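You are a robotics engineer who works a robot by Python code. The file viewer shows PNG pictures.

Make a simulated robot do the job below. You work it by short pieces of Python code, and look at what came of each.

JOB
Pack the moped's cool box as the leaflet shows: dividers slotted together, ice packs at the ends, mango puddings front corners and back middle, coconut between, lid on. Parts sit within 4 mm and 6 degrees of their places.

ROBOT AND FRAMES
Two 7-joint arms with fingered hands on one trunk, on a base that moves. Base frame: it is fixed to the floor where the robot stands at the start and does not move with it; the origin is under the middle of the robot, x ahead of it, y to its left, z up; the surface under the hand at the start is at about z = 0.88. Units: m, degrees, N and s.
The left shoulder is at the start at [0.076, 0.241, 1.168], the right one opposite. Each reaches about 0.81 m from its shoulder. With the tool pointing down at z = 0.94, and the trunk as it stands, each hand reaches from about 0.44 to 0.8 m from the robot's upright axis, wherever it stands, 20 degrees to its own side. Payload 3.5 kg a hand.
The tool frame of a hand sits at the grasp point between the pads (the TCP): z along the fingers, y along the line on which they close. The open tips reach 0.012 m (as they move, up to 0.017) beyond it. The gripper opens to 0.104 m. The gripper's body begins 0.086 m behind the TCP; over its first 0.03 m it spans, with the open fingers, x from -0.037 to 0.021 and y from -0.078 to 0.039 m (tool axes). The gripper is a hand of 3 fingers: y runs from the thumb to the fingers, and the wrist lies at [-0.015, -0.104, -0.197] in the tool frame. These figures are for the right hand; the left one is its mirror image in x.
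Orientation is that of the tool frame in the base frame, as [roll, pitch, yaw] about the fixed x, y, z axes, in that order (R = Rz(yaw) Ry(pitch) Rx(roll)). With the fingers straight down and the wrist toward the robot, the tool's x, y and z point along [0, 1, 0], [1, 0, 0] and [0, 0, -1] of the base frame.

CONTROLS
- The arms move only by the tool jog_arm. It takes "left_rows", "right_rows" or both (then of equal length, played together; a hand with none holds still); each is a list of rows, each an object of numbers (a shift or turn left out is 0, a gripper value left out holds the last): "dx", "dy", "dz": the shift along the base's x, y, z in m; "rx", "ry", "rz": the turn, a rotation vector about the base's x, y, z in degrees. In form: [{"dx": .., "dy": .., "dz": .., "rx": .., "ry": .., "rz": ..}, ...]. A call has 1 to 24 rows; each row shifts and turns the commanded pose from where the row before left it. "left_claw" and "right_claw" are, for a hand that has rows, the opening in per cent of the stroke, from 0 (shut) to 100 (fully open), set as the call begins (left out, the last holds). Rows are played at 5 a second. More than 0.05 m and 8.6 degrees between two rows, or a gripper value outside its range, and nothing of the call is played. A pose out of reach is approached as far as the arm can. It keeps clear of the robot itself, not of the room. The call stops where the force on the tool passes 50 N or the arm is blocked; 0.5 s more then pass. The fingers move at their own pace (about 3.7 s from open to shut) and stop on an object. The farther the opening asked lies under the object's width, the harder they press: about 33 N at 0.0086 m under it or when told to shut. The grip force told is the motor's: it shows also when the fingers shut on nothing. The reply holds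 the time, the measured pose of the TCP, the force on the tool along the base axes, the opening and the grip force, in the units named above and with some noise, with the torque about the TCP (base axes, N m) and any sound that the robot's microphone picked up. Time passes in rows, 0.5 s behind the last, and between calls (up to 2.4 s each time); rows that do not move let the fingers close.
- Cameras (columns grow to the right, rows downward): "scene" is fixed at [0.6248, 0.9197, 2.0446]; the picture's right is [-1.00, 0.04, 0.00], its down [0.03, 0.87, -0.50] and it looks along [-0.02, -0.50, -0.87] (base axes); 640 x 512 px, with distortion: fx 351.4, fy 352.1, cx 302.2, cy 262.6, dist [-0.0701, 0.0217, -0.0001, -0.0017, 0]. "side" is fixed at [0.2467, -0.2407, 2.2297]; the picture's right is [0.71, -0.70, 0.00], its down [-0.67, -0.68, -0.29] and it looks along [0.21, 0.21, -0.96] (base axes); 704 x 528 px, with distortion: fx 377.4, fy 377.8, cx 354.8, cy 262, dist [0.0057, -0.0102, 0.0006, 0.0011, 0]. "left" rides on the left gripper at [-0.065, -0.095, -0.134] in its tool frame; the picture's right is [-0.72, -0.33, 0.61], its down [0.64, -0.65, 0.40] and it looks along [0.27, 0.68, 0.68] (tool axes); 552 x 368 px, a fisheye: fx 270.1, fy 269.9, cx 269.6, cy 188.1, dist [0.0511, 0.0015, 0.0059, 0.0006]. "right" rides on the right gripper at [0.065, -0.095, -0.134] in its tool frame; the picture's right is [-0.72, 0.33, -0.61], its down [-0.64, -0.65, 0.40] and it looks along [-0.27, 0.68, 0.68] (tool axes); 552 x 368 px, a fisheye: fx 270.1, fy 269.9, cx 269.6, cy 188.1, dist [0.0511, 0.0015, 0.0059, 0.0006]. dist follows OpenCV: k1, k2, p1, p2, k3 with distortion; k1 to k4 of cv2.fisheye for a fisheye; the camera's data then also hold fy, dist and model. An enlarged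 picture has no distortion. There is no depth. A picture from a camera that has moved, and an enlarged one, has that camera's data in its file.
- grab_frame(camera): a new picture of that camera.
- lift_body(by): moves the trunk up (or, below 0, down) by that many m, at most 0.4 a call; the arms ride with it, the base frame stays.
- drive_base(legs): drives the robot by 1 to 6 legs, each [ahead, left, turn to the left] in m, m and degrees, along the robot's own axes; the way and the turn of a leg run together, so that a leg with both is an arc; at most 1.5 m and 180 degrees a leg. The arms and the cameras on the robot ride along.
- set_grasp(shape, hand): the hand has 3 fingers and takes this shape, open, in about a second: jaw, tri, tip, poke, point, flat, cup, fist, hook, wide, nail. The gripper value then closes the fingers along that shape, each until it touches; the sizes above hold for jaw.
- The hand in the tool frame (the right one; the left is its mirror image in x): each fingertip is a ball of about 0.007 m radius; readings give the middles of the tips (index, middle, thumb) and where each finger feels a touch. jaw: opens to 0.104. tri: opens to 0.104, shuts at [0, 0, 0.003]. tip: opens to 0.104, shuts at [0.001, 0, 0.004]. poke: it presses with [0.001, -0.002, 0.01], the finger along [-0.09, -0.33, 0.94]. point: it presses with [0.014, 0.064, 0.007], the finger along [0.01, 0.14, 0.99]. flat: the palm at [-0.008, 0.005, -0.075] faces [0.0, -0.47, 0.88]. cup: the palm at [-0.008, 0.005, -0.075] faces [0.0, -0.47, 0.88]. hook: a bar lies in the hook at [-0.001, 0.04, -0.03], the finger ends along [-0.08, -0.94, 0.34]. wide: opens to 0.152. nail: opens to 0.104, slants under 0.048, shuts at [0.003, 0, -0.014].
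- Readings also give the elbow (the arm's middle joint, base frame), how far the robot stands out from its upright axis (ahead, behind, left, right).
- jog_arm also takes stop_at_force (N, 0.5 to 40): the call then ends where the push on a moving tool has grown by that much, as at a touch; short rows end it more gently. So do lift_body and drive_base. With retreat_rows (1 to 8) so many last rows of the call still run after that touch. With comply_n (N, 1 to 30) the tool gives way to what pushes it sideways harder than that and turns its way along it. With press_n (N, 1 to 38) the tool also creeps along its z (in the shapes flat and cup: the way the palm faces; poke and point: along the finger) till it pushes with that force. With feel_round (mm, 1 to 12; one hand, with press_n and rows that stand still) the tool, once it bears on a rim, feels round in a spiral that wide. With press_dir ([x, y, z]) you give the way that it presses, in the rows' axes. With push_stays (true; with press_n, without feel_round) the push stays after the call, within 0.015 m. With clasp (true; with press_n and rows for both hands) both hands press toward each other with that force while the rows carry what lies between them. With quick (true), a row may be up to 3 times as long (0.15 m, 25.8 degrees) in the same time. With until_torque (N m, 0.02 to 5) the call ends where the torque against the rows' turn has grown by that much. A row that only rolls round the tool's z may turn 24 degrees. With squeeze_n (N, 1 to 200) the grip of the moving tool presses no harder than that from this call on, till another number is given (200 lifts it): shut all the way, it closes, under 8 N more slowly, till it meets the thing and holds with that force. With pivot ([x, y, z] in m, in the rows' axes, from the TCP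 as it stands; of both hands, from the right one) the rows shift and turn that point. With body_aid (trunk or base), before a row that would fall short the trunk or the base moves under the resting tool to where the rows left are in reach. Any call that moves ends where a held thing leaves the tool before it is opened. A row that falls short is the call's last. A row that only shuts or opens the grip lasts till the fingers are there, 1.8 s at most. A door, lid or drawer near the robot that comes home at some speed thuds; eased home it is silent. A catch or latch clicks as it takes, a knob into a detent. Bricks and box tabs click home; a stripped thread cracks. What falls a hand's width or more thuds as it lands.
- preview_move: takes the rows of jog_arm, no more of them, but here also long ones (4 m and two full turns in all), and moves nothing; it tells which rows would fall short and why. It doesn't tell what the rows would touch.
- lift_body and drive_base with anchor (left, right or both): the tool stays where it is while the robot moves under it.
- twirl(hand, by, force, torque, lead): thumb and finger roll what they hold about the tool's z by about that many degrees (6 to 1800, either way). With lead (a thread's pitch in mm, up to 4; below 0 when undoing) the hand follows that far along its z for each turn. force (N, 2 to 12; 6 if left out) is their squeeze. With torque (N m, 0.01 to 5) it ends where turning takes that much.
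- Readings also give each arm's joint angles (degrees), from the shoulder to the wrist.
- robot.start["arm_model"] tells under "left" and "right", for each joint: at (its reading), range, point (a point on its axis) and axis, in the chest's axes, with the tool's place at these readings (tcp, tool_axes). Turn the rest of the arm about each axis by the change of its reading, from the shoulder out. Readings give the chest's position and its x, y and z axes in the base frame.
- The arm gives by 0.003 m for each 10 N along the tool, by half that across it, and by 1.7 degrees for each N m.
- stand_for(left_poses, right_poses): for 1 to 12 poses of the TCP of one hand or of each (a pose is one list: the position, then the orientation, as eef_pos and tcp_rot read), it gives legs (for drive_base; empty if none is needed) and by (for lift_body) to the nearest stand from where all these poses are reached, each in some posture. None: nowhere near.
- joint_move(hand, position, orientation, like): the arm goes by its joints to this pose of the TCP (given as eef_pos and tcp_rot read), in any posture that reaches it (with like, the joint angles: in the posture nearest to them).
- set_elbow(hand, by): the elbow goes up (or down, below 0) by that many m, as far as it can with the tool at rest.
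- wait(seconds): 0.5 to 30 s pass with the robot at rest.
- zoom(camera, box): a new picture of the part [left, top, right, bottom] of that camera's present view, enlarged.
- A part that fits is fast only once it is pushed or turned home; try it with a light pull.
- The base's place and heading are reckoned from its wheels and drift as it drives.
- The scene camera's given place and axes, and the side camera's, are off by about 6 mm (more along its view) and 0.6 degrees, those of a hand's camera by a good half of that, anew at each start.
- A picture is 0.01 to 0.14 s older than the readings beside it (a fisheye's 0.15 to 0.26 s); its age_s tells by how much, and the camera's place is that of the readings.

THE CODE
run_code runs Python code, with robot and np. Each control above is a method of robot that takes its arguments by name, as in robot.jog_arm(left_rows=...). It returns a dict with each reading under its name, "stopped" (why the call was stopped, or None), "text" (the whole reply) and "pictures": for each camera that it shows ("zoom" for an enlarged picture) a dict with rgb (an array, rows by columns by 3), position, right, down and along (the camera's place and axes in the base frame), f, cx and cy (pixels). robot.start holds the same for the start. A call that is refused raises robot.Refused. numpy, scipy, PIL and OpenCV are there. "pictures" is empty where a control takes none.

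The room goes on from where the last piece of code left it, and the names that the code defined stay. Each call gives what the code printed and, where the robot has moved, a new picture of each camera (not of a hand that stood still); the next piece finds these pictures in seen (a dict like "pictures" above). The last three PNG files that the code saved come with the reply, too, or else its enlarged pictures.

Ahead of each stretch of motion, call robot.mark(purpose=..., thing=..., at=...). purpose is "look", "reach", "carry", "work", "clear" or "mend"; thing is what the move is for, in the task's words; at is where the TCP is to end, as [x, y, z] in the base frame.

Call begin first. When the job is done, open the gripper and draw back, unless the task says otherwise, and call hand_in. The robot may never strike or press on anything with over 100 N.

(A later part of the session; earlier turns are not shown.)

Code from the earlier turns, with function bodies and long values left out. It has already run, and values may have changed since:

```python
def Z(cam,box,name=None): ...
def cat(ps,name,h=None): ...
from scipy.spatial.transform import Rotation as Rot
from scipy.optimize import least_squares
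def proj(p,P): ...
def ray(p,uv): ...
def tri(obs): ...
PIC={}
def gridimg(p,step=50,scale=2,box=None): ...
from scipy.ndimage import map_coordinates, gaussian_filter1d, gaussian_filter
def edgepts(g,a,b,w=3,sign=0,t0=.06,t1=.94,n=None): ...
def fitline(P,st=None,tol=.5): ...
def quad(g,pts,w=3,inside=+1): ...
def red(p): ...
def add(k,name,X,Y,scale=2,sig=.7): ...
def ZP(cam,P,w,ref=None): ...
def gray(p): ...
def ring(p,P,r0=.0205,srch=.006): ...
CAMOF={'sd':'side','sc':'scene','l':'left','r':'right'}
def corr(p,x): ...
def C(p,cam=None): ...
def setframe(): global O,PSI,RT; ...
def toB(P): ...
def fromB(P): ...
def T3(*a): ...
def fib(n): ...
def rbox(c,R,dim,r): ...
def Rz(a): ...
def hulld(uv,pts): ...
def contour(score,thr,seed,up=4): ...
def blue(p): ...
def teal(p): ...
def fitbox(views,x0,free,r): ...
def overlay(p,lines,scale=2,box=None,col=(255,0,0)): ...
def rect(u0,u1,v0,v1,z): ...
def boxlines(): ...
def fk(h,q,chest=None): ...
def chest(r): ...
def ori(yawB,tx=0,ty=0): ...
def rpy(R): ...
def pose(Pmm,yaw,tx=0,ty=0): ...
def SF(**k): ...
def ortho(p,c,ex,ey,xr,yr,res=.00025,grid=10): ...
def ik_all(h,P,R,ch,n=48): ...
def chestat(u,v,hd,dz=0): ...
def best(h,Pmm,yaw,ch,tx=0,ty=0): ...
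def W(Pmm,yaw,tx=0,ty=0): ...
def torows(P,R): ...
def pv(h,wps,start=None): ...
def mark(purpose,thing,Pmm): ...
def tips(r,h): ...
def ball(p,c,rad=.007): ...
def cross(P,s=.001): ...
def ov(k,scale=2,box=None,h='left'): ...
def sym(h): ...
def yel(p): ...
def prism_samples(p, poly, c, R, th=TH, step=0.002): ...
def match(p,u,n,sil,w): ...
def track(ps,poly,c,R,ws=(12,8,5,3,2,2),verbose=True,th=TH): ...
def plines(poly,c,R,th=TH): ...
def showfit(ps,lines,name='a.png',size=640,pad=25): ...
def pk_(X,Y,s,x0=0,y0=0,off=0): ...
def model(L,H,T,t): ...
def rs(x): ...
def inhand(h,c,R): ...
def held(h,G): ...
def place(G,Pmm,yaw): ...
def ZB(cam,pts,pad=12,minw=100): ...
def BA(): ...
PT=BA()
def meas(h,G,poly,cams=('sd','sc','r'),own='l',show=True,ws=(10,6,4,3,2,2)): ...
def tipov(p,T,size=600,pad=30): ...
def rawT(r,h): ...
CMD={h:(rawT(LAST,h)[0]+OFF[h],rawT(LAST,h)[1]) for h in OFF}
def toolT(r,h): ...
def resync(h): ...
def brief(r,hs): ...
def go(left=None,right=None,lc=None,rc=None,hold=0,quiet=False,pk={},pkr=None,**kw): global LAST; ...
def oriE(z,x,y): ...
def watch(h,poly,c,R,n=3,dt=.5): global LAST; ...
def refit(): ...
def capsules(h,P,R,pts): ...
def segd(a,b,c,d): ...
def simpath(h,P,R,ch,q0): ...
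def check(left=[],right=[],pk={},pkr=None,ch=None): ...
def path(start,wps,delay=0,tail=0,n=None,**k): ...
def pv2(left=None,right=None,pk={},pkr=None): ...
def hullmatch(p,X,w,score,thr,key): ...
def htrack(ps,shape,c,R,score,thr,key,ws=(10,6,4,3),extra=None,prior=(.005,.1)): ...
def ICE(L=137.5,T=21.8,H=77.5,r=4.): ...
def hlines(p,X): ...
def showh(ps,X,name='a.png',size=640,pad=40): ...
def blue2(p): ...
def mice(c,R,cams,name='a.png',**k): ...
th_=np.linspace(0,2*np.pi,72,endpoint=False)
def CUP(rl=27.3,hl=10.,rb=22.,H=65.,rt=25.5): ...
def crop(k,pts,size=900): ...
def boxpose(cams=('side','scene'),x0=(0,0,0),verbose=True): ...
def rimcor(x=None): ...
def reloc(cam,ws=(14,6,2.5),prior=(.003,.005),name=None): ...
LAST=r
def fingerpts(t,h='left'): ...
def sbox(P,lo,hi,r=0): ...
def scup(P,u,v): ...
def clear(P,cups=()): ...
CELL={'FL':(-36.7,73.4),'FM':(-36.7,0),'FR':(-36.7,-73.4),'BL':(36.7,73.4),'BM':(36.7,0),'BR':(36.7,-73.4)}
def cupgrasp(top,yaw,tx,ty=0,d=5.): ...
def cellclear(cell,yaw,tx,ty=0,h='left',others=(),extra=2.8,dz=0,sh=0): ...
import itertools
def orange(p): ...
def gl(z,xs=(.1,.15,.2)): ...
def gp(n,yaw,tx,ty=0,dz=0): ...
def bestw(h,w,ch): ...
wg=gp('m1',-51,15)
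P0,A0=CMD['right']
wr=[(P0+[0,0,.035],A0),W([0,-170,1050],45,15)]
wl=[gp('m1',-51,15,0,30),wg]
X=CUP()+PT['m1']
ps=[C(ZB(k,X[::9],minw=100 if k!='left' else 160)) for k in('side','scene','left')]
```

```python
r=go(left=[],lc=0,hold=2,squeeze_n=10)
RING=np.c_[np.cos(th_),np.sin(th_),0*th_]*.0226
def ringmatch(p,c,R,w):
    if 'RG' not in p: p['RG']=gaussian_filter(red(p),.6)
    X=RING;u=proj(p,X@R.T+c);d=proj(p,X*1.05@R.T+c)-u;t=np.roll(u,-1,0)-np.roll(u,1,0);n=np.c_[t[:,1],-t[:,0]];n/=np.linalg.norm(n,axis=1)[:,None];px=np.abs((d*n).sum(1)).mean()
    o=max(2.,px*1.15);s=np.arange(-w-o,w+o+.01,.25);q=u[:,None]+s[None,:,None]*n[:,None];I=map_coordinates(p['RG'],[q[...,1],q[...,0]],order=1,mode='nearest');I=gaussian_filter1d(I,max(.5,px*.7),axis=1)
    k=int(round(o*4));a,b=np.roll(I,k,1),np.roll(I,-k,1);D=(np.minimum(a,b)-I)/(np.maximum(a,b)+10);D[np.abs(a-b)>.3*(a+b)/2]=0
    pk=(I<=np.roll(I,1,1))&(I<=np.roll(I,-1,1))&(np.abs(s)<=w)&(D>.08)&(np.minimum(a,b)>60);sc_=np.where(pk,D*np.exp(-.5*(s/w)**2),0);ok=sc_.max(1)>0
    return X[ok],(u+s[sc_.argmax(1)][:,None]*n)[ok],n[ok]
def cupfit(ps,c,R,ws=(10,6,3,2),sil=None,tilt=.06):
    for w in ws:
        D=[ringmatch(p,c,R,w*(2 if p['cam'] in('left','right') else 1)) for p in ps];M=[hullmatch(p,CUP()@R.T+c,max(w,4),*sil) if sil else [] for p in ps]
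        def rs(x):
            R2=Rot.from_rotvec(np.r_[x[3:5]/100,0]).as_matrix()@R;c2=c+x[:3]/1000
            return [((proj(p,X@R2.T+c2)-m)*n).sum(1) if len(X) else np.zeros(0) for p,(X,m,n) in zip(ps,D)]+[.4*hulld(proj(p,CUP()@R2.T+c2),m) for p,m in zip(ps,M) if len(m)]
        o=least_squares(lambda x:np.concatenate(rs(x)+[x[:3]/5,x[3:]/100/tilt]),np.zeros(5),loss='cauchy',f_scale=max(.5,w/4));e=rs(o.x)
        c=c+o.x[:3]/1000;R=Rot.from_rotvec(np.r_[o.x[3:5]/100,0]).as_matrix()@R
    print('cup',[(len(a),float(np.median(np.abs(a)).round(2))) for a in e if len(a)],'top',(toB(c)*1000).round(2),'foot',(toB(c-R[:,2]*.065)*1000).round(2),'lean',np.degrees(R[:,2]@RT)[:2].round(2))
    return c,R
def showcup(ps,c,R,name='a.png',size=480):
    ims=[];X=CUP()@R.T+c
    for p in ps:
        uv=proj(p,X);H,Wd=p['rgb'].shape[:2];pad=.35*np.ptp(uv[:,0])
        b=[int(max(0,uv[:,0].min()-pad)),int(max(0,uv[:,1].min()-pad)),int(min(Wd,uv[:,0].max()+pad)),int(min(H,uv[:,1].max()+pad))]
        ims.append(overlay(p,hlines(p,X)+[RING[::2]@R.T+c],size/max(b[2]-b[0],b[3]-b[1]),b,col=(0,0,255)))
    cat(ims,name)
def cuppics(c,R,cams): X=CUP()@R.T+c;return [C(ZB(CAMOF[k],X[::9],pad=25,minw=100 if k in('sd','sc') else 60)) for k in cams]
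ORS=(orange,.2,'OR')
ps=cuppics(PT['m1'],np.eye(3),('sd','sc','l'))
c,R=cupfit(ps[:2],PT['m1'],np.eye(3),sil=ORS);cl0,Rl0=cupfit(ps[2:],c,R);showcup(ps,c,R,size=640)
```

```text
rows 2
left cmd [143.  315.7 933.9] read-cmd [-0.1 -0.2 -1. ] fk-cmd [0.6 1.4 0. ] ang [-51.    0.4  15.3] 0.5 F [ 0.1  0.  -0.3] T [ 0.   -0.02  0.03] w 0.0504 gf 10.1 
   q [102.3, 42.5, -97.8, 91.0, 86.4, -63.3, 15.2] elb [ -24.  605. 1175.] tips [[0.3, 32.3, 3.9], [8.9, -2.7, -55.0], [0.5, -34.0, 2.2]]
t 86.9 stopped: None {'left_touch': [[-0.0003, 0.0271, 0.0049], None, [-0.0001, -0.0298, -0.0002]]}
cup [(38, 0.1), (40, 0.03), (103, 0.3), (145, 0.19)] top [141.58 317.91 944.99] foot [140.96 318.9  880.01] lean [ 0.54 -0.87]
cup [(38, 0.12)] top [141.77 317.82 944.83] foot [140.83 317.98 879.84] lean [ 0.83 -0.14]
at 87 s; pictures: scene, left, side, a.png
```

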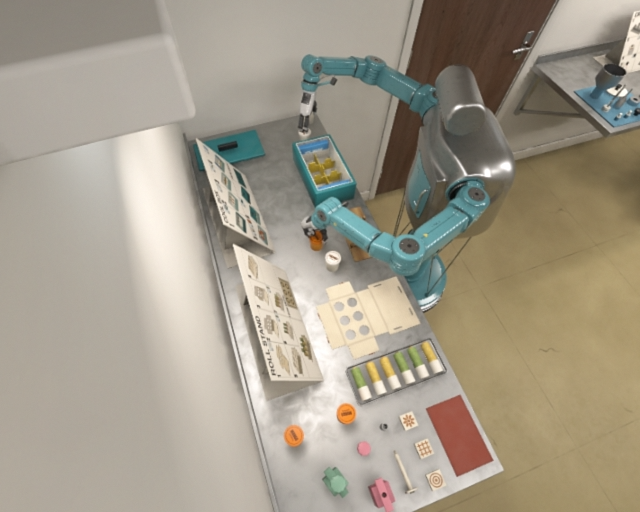

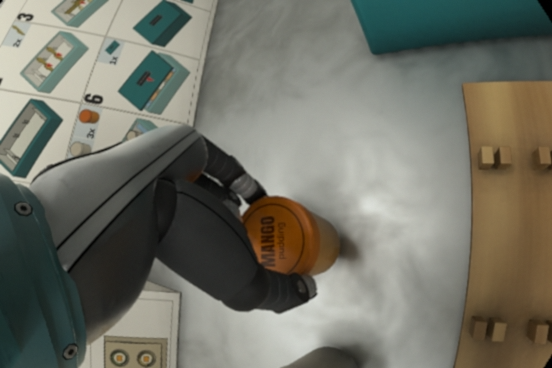

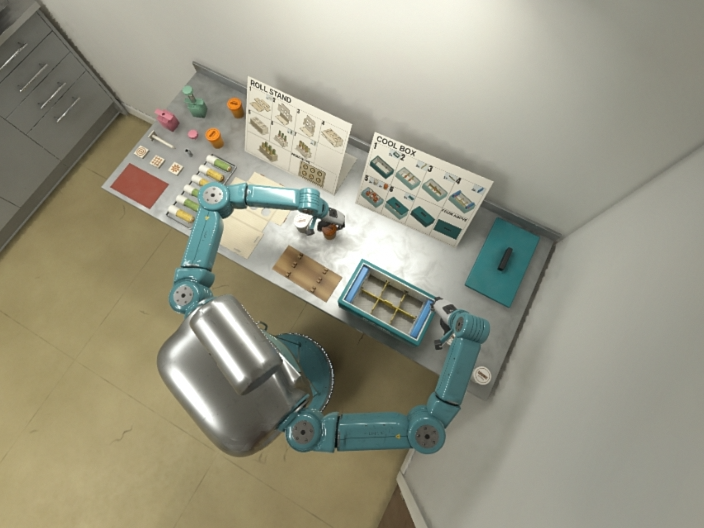

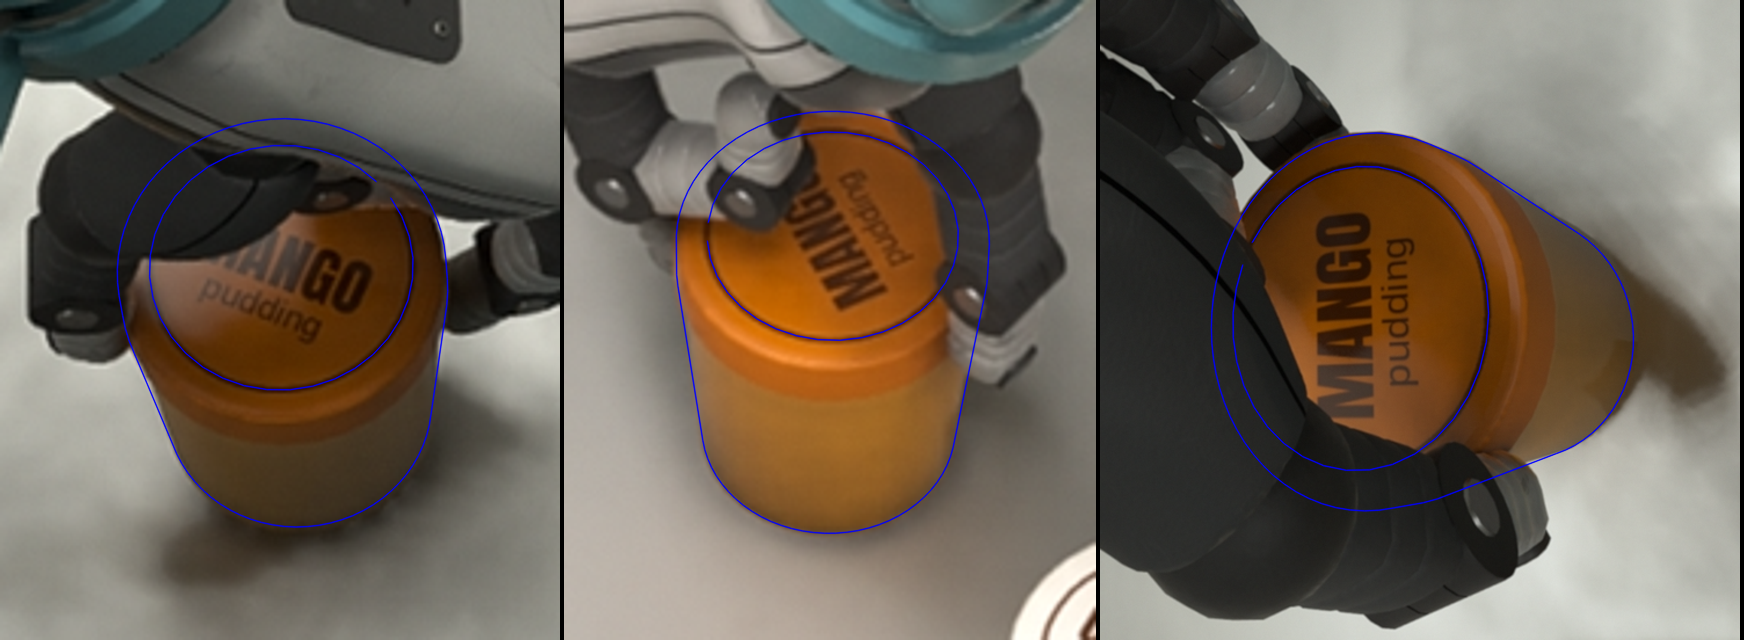

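```python
G=inhand('left',c,R);P0,A0=CMD['left']
mark('carry','mango pudding',[-36,73,946])
r=go(left=[(P0+[0,0,.02],A0)],pk=dict(acc=.005,v0=.002))
ps=cuppics(*held('left',G),('sd','sc','l'))
c,R=cupfit(ps[:2],*held('left',G),sil=ORS);cl,Rl=cupfit(ps[2:],c,R);showcup(ps,c,R,size=640)
```

```text
rows 3
left cmd [143.  315.7 953.9] read-cmd [-0.1  1.   0.8] fk-cmd [1.5 1.5 0.2] ang [-51.    0.4  15.3] 0.5 F [ 0.1  0.4 -1.4] T [-0.01  0.01  0.02] w 0.0504 gf 9.8 
   q [104.0, 42.5, -96.5, 90.8, 87.9, -65.8, 14.7] elb [ -27.  601. 1187.] tips [[0.3, 32.3, 3.9], [8.6, -2.0, -57.8], [0.5, -34.0, 2.2]]
t 87.9 stopped: None {'left_touch': [[-0.0002, 0.0272, 0.0052], None, [-0.0009, -0.0294, 0.0006]]}
cup [(40, 0.07), (40, 0.08), (109, 0.31), (149, 0.2)] top [142.55 317.82 965.67] foot [141.92 319.08 900.68] lean [ 0.55 -1.11]
cup [(40, 0.13)] top [144.61 317.59 965.72] foot [144.08 318.12 900.73] lean [ 0.47 -0.46]
at 88 s; pictures: scene, left, side, a.png
```

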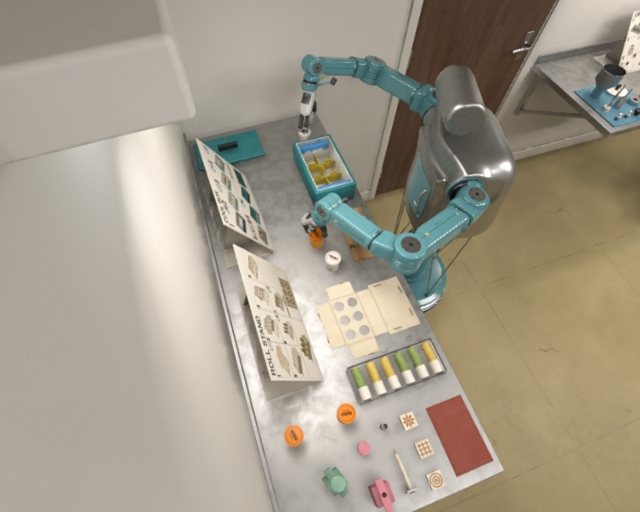

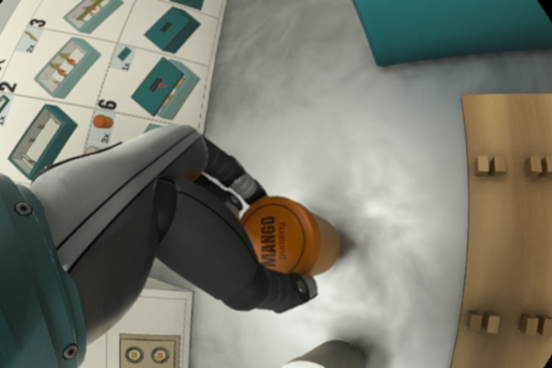

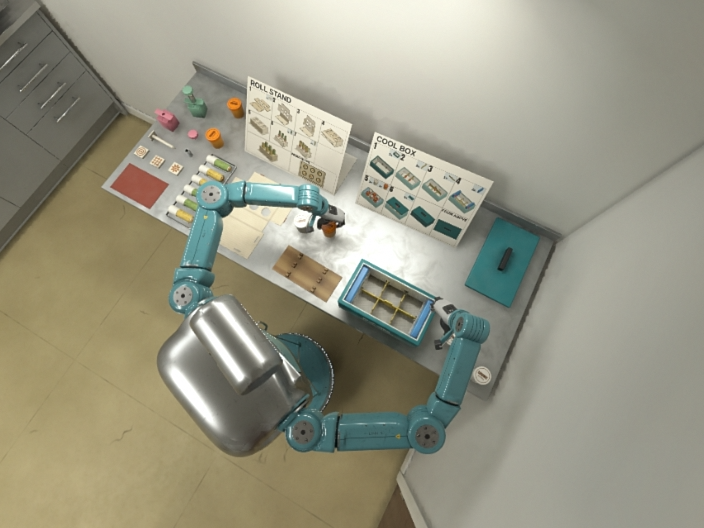

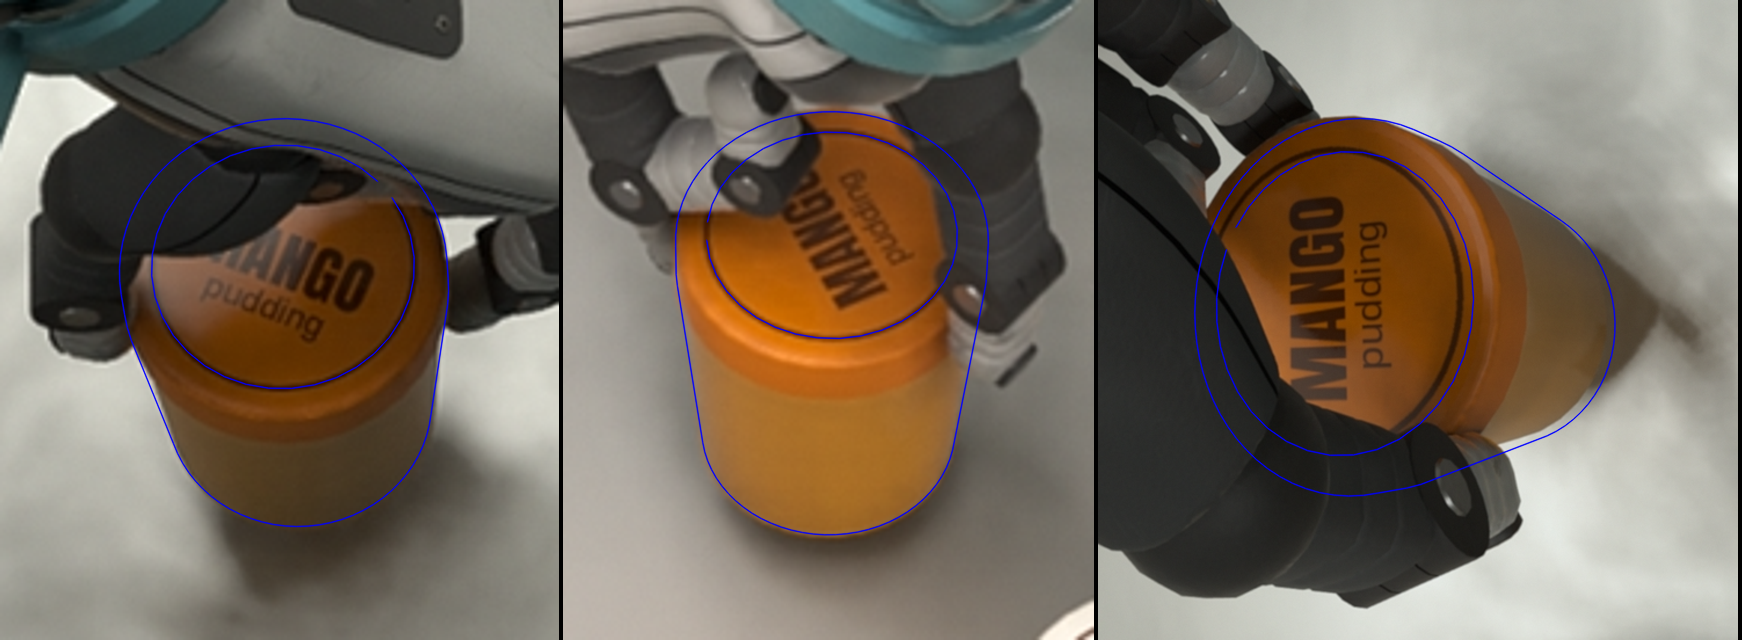

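```python
def cupto(h,c,top,yaw=None,R=None):
    P0,A0=CMD[h];A=A0
    if R is not None: A=Rot.align_vectors([[0,0,1]],[R[:,2]])[0].as_matrix()@A
    if yaw is not None:
        y=A[:,1]@RT;A=Rz(yaw-np.degrees(np.arctan2(y[1],y[0])))@A
    return fromB(np.array(top,float)/1000)-A@A0.T@(c-P0),A
P0,A0=CMD['left'];cu=CELL['FL']
wl=[(P0+[0,0,.1],A0),cupto('left',c,[cu[0]+1,cu[1]-1,1066]),cupto('left',c,[cu[0]+1,cu[1]-1,1005])];pk=dict(blend=[.07,.018],acc=.011)
pv2(wl,None,pk)
r=go(left=wl,pk=pk)
c0=fromB(np.array([cu[0]+1,cu[1]-1,1005])/1000)
ps=cuppics(c0,R,('sd','sc','l','r'))
c,R=cupfit(ps[:2],c0,R);cl,Rl=cupfit(ps[2:3],c,R);showcup(ps,c,R)
```

```text
13 ['every row is in reach']
rows 13
left cmd [-35.2  70.3 993.2] read-cmd [ 0.8 -0.8 -0.4] fk-cmd [ 0.6  1.  -1.2] ang [-51.    0.4  15.4] 0.57 F [-0.2  0.5 -1. ] T [0.01 0.01 0.  ] w 0.0504 gf 9.8 
   q [112.7, 2.1, -97.5, 89.0, 86.1, -70.5, 54.5] elb [ -28.  395. 1233.] tips [[0.3, 32.3, 3.9], [8.6, -2.0, -57.8], [0.5, -34.0, 2.2]]
t 90.9 stopped: None {'left_touch': [[0.0002, 0.0267, 0.005], None, [0.0003, -0.0295, 0.0008]]}
cup [(30, 0.01), (50, 0.03)] top [ -36.64   70.89 1004.37] foot [-37.12  71.88 939.38] lean [ 0.43 -0.87]
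cup [(40, 0.07)] top [ -36.46   70.96 1004.56] foot [-37.03  71.48 939.56] lean [ 0.5  -0.46]
at 91 s; pictures: scene, left, side, a.png
```

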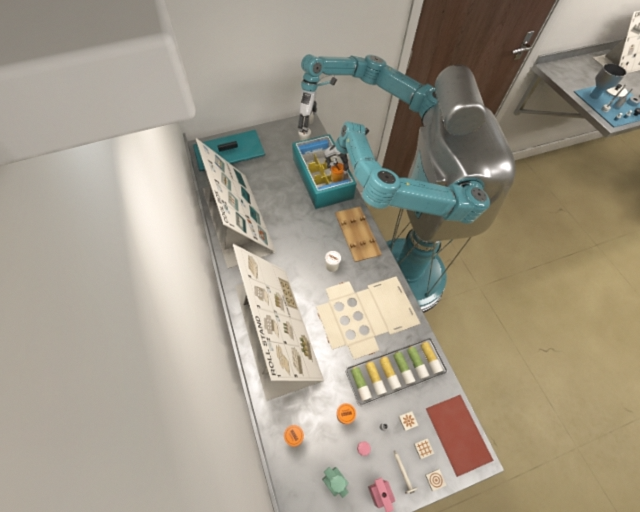

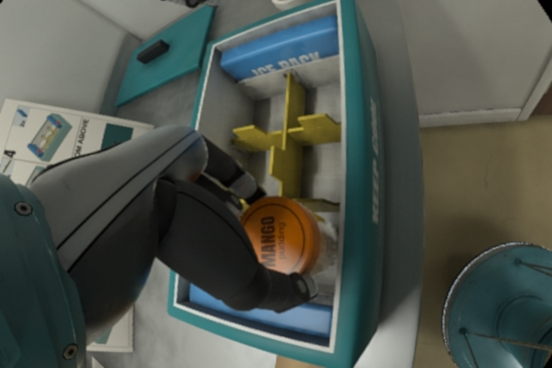

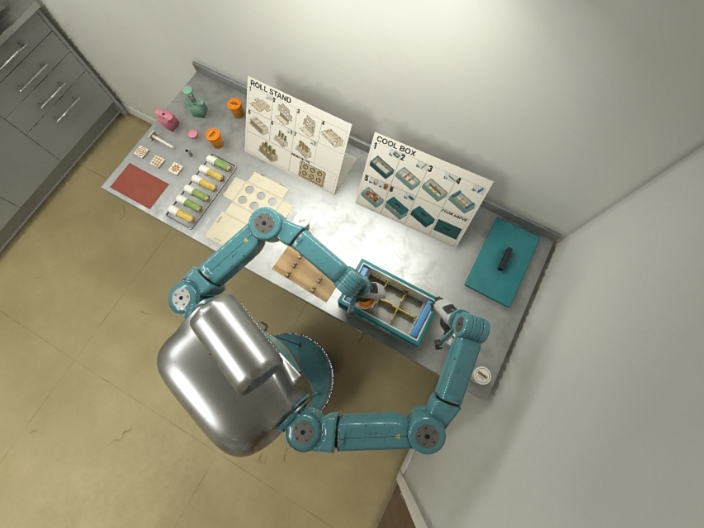

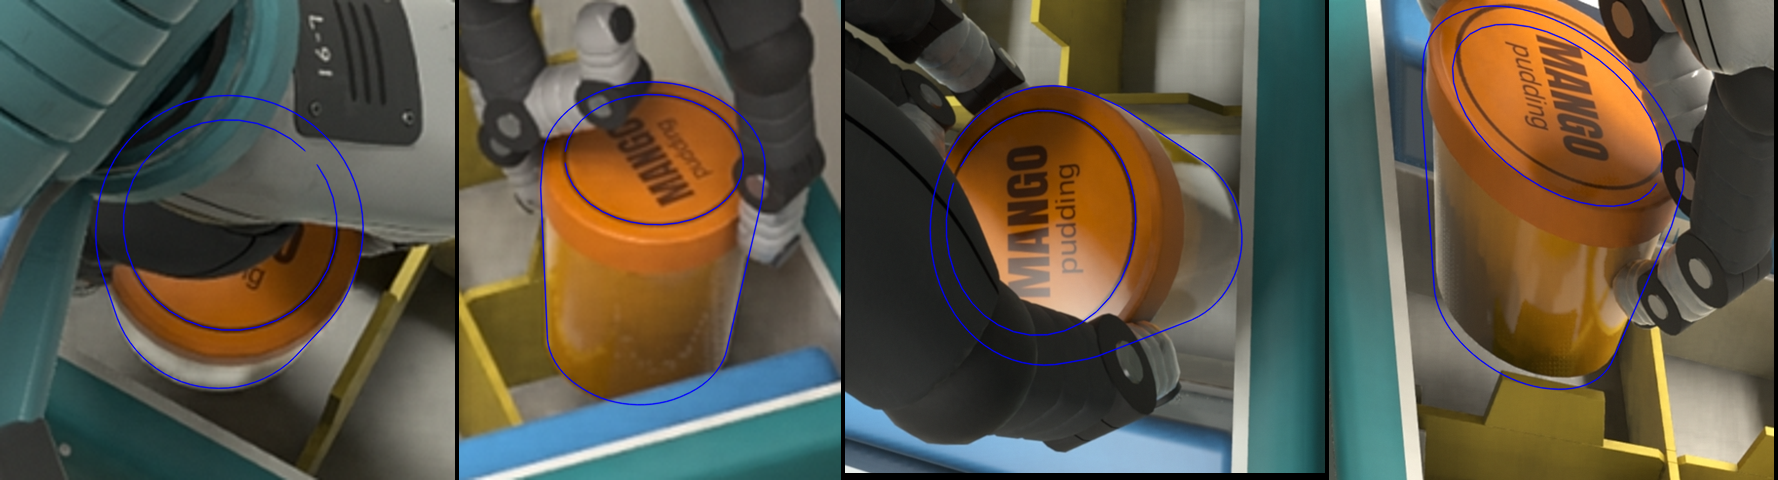

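```python
wl=[cupto('left',c,[-35.5,72,985]),cupto('left',c,[-36.2,72.8,957.3])]
G=inhand('left',c,R)
r=go(left=wl,pk=dict(acc=.004,vmax=.006,blend=.005,vend=.0015),stop_at_force=3)
ps=cuppics(*held('left',G),('sd','sc','l','r'))
c,R=cupfit(ps[:2],*held('left',G),tilt=.02);cl,Rl=cupfit(ps[2:3],c,R);showcup(ps,c,R)
```

```text
RESYNC left [-34.7842  72.2302 946.1278]
rows 9
left cmd [-35.5  73.2 948.5] read-cmd [0. 0. 0.] fk-cmd [ 1.  -0.1 -1.3] ang [-51.    0.4  15.3] 0.0 F [ 0.   0.  -0.2] T [-0.02 -0.04  0.  ] w 0.0504 gf 10.1 
   q [108.2, 2.2, -100.7, 90.3, 80.6, -67.2, 57.0] elb [ -22.  396. 1208.] tips [[0.3, 32.3, 3.9], [8.6, -2.0, -57.8], [-0.6, -33.5, 2.5]]
t 93.6 stopped: stopped in row 9 (left hand): the force on the tool changed by as much as was asked; the commanded pose now lies on the row's line, as far along as the tool got {'left_touch': [[-0.0002, 0.0265, 0.0048], None, [-0.0006, -0.0293, 0.0]], 'stopped in row 9 (left hand)': "the force on the tool changed by as much as was asked; the commanded pose now lies on the row's line, as far along as the tool got"}
cup [(30, 0.08), (47, 0.02)] top [-36.95  72.97 959.12] foot [-37.2   73.44 894.13] lean [ 0.22 -0.41]
cup [(40, 0.11)] top [-36.12  72.28 961.05] foot [-36.81  72.81 896.05] lean [ 0.6  -0.46]
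at 94 s; pictures: scene, left, side, a.png
```

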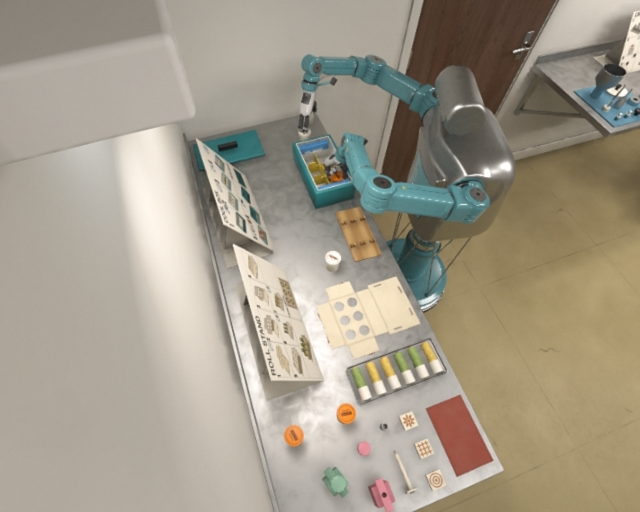

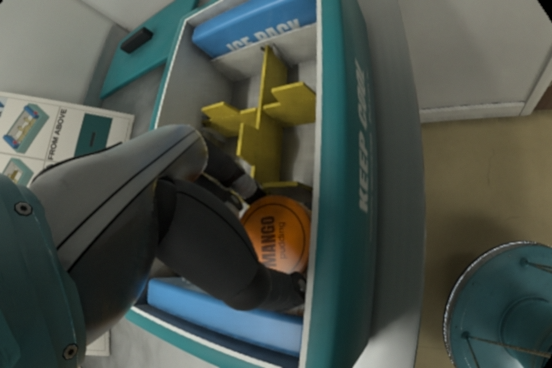

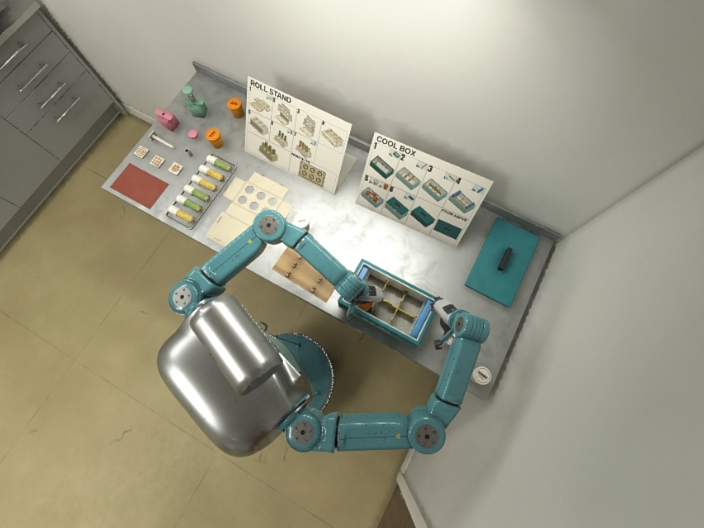

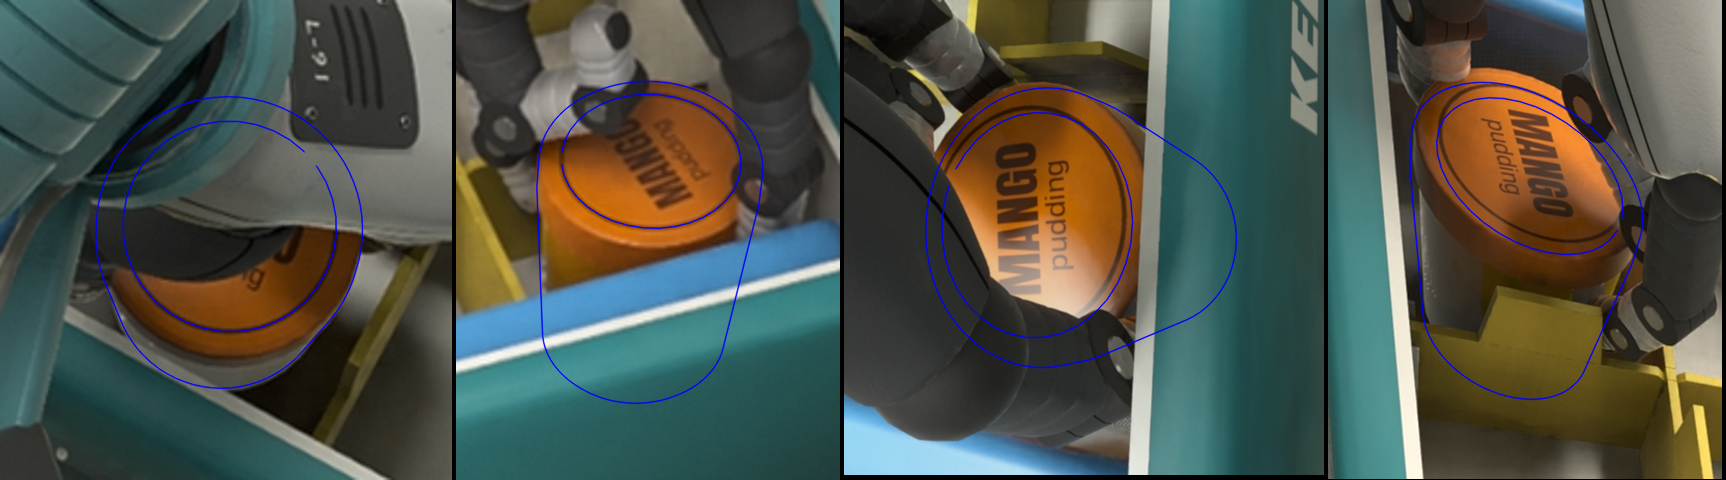

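```python
mark('clear','mango pudding',[-34,72,1020])
r=go(left=[],lc=56,hold=1)
ps=cuppics(c,R,('sd','sc','l','r'))
c,R=cupfit(ps[:2],c,np.eye(3),tilt=.01);showcup(ps,c,R)
```

```text
rows 1
left cmd [-35.5  73.2 948.5] read-cmd [ 0.1  0.1 -0.2] fk-cmd [ 0.9  0.1 -1.9] ang [-51.    0.4  15.3] 0.0 F [-0.   0.   0.2] T [-0.04 -0.02  0.01] w 0.058 gf 0.0 
   q [108.1, 2.2, -100.7, 90.2, 80.7, -67.2, 56.9] elb [ -22.  396. 1208.] tips [[1.4, 35.5, 4.4], [8.9, -1.8, -51.8], [-1.3, -37.6, 3.6]]
t 95.0 stopped: None {}
cup [(30, 0.09), (49, 0.02)] top [-37.17  73.63 958.86] foot [-37.02  73.73 893.86] lean [-0.13 -0.08]
at 95 s; pictures: scene, left, side, a.png
```

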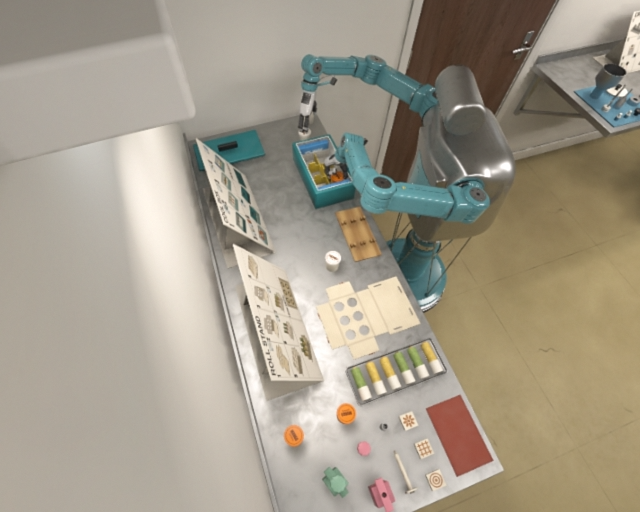

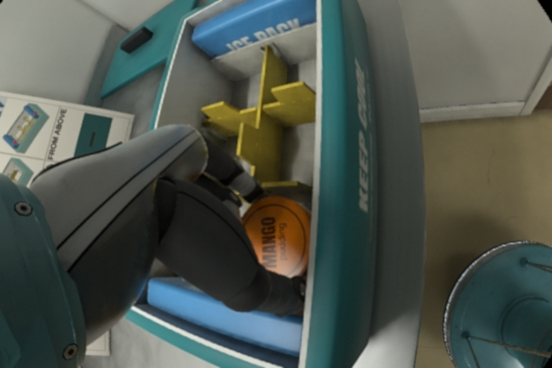

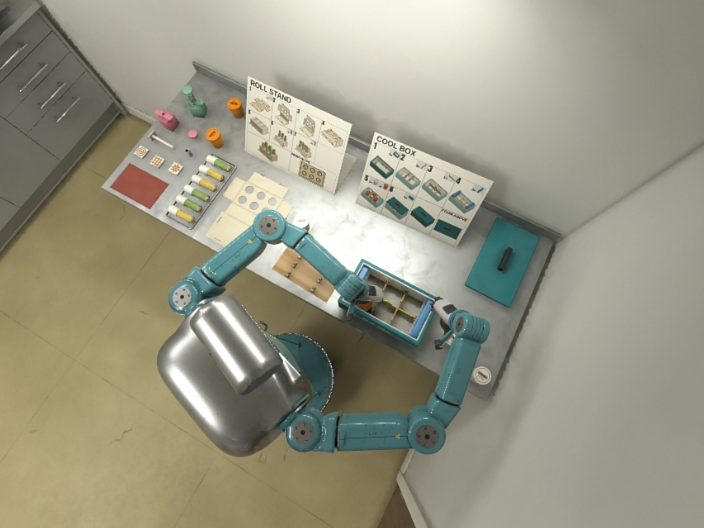

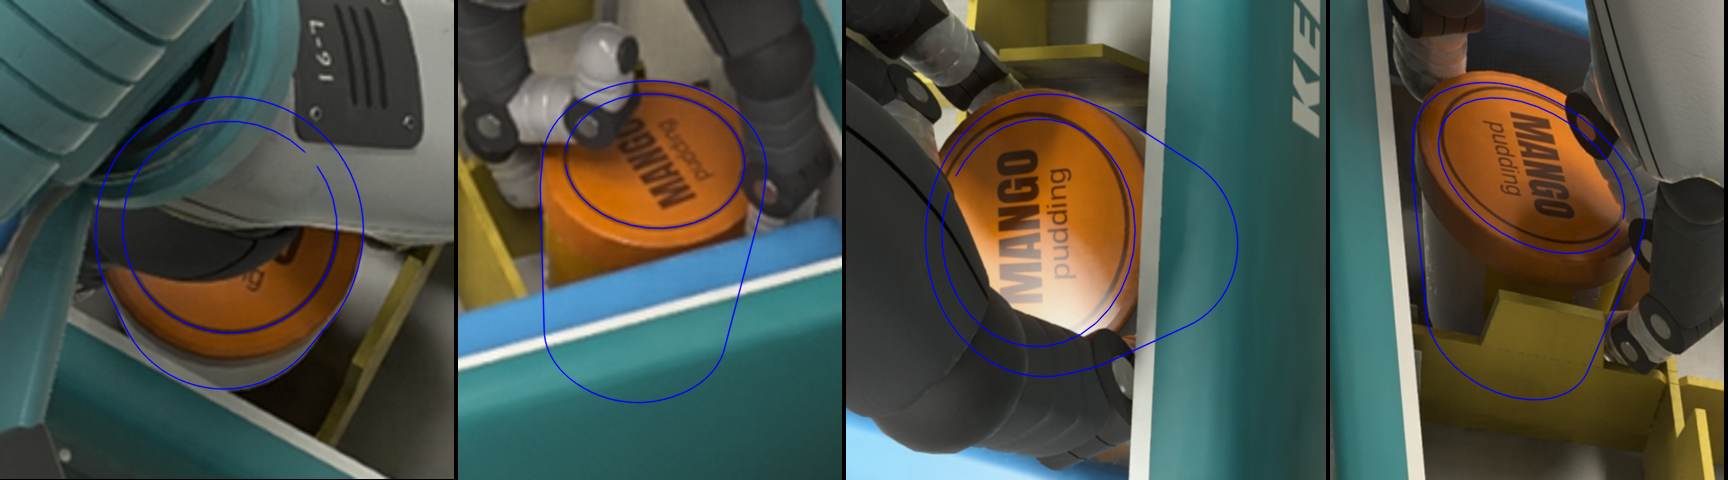

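```python
PIC['sd_far']=Z('side',[135,55,365,210]);PIC['sc_far']=Z('scene',[215,230,445,512])
cat([gridimg(PIC['sd_far'],scale=1.45),gridimg(PIC['sc_far'],scale=1.45)],'a.png')
```

```text
at 95 s; pictures: a.png
```

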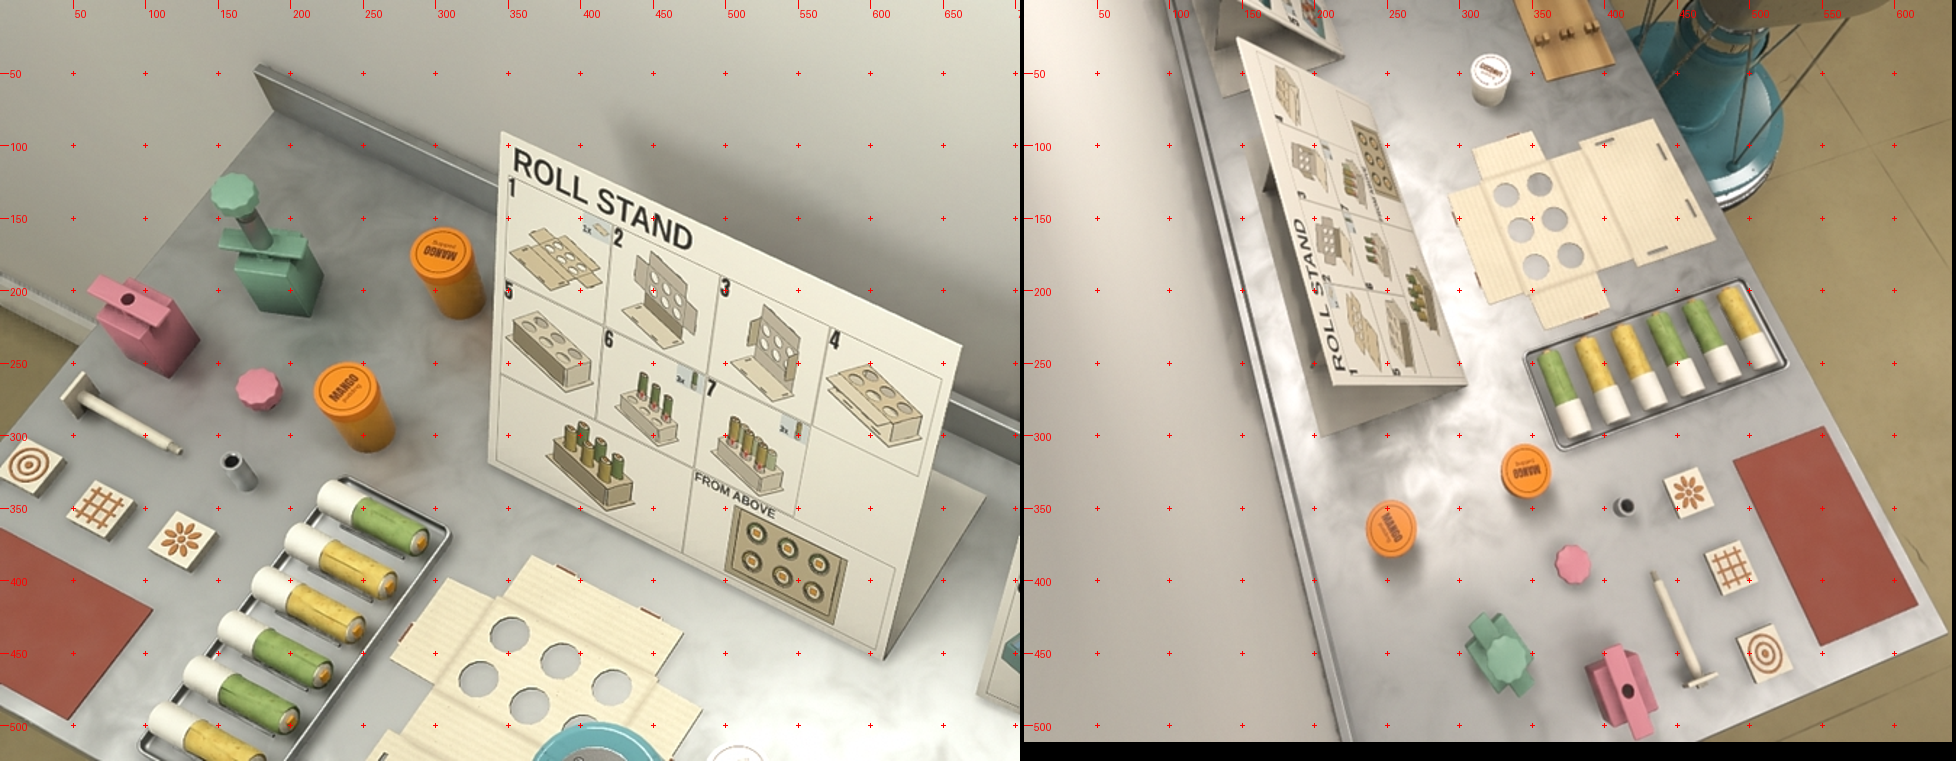

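```python
for n,a,b in[('TL',(501,131),(1333,385)),('BL',(488,463),(1466,385)),('TR',(962,346),(1238,38)),('BR',(883,659),(1368,93)),('greenknob',(235,194),(1508,660)),('pinktop',(128,299),(1627,691)),('pinkknob',(259,387),(1572,563)),('tube',(232,461),(1626,506))]:
    print(n,T3(('sd_far',a,1.45),('sc_far',(b[0]-1024,b[1]),1.45)))
def cellw(cell,yaw,tx,ty=0,dz=0): return gp([*CELL[cell],958.5],yaw,tx,ty,dz)
tasks=[('L-BM','left',cellw('BM',-50,-9,8)),('L-BMup','left',cellw('BM',-50,-9,8,105)),('R-FR','right',cellw('FR',51,15)),('R-FRup','right',cellw('FR',51,15,0,105)),
('L-c1','left',gp('c1',-10,-12)),('L-BR','left',cellw('BR',-49,-12)),('L-BRup','left',cellw('BR',-49,-12,0,105)),('R-c2','right',gp('c2',0,-12)),('R-c3','right',gp('c3',-25,11,8)),('R-BL','right',cellw('BL',49,-12)),('R-BLup','right',cellw('BL',49,-12,0,105)),('R-FM','right',cellw('FM',51,11,8)),('R-FMup','right',cellw('FM',51,11,8,105))]
for st in[(-330,150,-2),(-400,150,-2),(-400,200,-2),(-400,200,-10),(-400,250,-16),(-350,200,-16)]:
    ch=chestat(*st);o=[(n,bestw(h,w,ch)) for n,h,w in tasks];print(st,[(n,round(b[0]),int(toB(b[2])[1]*1000)) if n[0]=='R' else (n,round(b[0])) for n,b in o])
for st in[(-330,150,-2),(-330,50,-2),(-330,0,10),(-330,100,10),(-310,100,0),(-310,50,0)]:
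    ch=chestat(*st);print('lid',st,[(ty,tx,round(b[0]),int(toB(b[2])[1]*1000)) for tx in(0,10) for ty in(0,20,35,45) for b in[bestw('right',W([352,-297,920],-90,tx,ty),ch)]])
```

```text
TL (array([ 439.461 ,  804.9832, 1145.2493]), [np.float64(1.3), np.float64(1.1)])
BL (array([289.2773, 804.1916, 883.8053]), [np.float64(1.8), np.float64(1.3)])
TR (array([ 438.5549,  385.2552, 1144.5921]), [np.float64(0.2), np.float64(0.1)])
BR (array([284.4124, 378.1529, 902.8559]), [np.float64(2.8), np.float64(1.7)])
greenknob (array([ 355.1563, 1077.9479, 1010.0385]), [np.float64(0.6), np.float64(0.6)])
pinktop (array([ 245.8247, 1146.8007,  950.327 ]), [np.float64(0.7), np.float64(0.7)])
pinkknob (array([ 245.9315, 1025.3469,  901.6829]), [np.float64(0.7), np.float64(0.5)])
tube (array([166.034 , 991.6737, 912.7467]), [np.float64(0.7), np.float64(0.6)])
(-330, 150, -2) [('L-BM', 24), ('L-BMup', 24), ('R-FR', -6, -354), ('R-FRup', -1, -362), ('L-c1', 2), ('L-BR', 15), ('L-BRup', 16), ('R-c2', -5, -111), ('R-c3', 20, -220), ('R-BL', -2, -249), ('R-BLup', -1, -243), ('R-FM', -3, -294), ('R-FMup', 1, -318)]
(-400, 150, -2) [('L-BM', 27), ('L-BMup', 27), ('R-FR', 10, -353), ('R-FRup', 14, -347), ('L-c1', 16), ('L-BR', 18), ('L-BRup', 18), ('R-c2', 5, -49), ('R-c3', 28, -184), ('R-BL', 13, -277), ('R-BLup', 14, -281), ('R-FM', 12, -308), ('R-FMup', 16, -306)]
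(-400, 200, -2) [('L-BM', 18), ('L-BMup', 18), ('R-FR', 12, -326), ('R-FRup', 16, -319), ('L-c1', 14), ('L-BR', 8), ('L-BRup', 8), ('R-c2', 13, -61), ('R-c3', 37, -155), ('R-BL', 12, -271), ('R-BLup', 13, -271), ('R-FM', 13, -304), ('R-FMup', 16, -298)]
(-400, 200, -10) [('L-BM', 27), ('L-BMup', 27), ('R-FR', 19, -319), ('R-FRup', 23, -310), ('L-c1', 8), ('L-BR', 18), ('L-BRup', 18), ('R-c2', 17, -348), ('R-c3', 42, -340), ('R-BL', 20, -273), ('R-BLup', 21, -257), ('R-FM', 21, -293), ('R-FMup', 24, -287)]
(-400, 250, -16) [('L-BM', 26), ('L-BMup', 26), ('R-FR', 28, -278), ('R-FRup', 32, -268), ('L-c1', 2), ('L-BR', 16), ('L-BRup', 16), ('R-c2', 29, -301), ('R-c3', 54, -303), ('R-BL', 27, -245), ('R-BLup', 27, -240), ('R-FM', 29, -259), ('R-FMup', 32, -249)]
(-350, 200, -16) [('L-BM', 27), ('L-BMup', 28), ('R-FR', 14, -311), ('R-FRup', 17, -312), ('L-c1', -7), ('L-BR', 23), ('L-BRup', 23), ('R-c2', 13, -347), ('R-c3', 38, -342), ('R-BL', 15, -259), ('R-BLup', 15, -255), ('R-FM', 15, -282), ('R-FMup', 18, -273)]
lid (-330, 150, -2) [(0, 0, -99, 285), (20, 0, 39, -241), (35, 0, 37, -282), (45, 0, 40, -198), (0, 10, -99, 285), (20, 10, 44, -257), (35, 10, 44, -299), (45, 10, 46, -292)]
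lid (-330, 50, -2) [(0, 0, -99, 285), (20, 0, 32, -300), (35, 0, 27, -221), (45, 0, 32, -248), (0, 10, -99, 285), (20, 10, 39, -325), (35, 10, 34, -365), (45, 10, 35, -266)]
lid (-330, 0, 10) [(0, 0, 23, -286), (20, 0, 25, -355), (35, 0, 24, -202), (45, 0, 29, -231), (0, 10, 26, -308), (20, 10, 31, -386), (35, 10, 26, -413), (45, 10, 30, -245)]
lid (-330, 100, 10) [(0, 0, 28, -235), (20, 0, 32, -308), (35, 0, 30, -134), (45, 0, 35, -183), (0, 10, 30, -247), (20, 10, 39, -326), (35, 10, 35, -354), (45, 10, 37, -338)]
lid (-310, 100, 0) [(0, 0, 27, -207), (20, 0, 33, -300), (35, 0, 29, -173), (45, 0, 35, -199), (0, 10, 22, -213), (20, 10, 38, -320), (35, 10, 36, -351), (45, 10, 38, -345)]
lid (-310, 50, 0) [(0, 0, 26, -237), (20, 0, 30, -325), (35, 0, 25, -207), (45, 0, 30, -234), (0, 10, 29, -255), (20, 10, 35, -349), (35, 10, 31, -384), (45, 10, 33, -250)]
at 95 s; pictures: none, as the robot has not moved
```

```python
def outof(h,sgn):
    P0,A0=CMD[h];y=A0[:,1]*[1,1,0];y=y/np.linalg.norm(y)*sgn
    return [(P0+[0,0,.004],A0),(P0+[0,0,.015]+y*.0035,A0),(P0+[0,0,.095]+y*.008,A0)]
def standT(u,v,hd): return fromB([u/1000,v/1000,0]),Rz(PSI+hd)
def carryover(w,a,b):
    M=b[1]@a[1].T;return b[0]+M@(w[0]-a[0]),M@w[1]
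ST1=(np.array([.001,-.0017,0]),Rz(.1));ST2=standT(-332,870,-2)
wt=carryover(W([240,955,1050],-15,-9,8),ST2,ST1);print(toB(wt[0])*1000)
wl=outof('left',1)+[wt];pk=dict(blend=[.002,.005,.03],acc=.006,v0=.002)
pv2(wl,None,pk)
r=go(left=wl,pk=pk)
ps=cuppics(c,R,('sd','sc'));c,R=cupfit(ps,c,np.eye(3),tilt=.01);showcup(ps,c,R);BOX=boxpose()
```

```text
[ 127.8007  225.4869 1050.    ]
14 ['every row is in reach']
rows 14
left cmd [ 127.8  225.5 1050. ] read-cmd [ 0.2 -0.4 -2.5] fk-cmd [ 0.9  0.8 -1.4] ang [-29.4   7.8  -8.9] 0.29 F [ 0.1 -0.  -0.3] T [-0.01 -0.01  0.02] w 0.0577 gf 0.1 
   q [118.9, 33.6, -102.6, 109.7, 59.4, -69.4, 68.4] elb [ -26.  560. 1250.] tips [[1.4, 35.5, 4.4], [9.1, -3.8, -46.6], [-0.2, -37.0, 4.0]]
t 98.2 stopped: None {}
cup [(72, 0.04), (1, 4.92)] top [-37.13  73.37 960.09] foot [-37.8   73.33 895.09] lean [0.59 0.04]
box du,dv,dyaw [-0.17  0.02  0.02] 1046 0.1
at 98 s; pictures: scene, left, side, a.png
```

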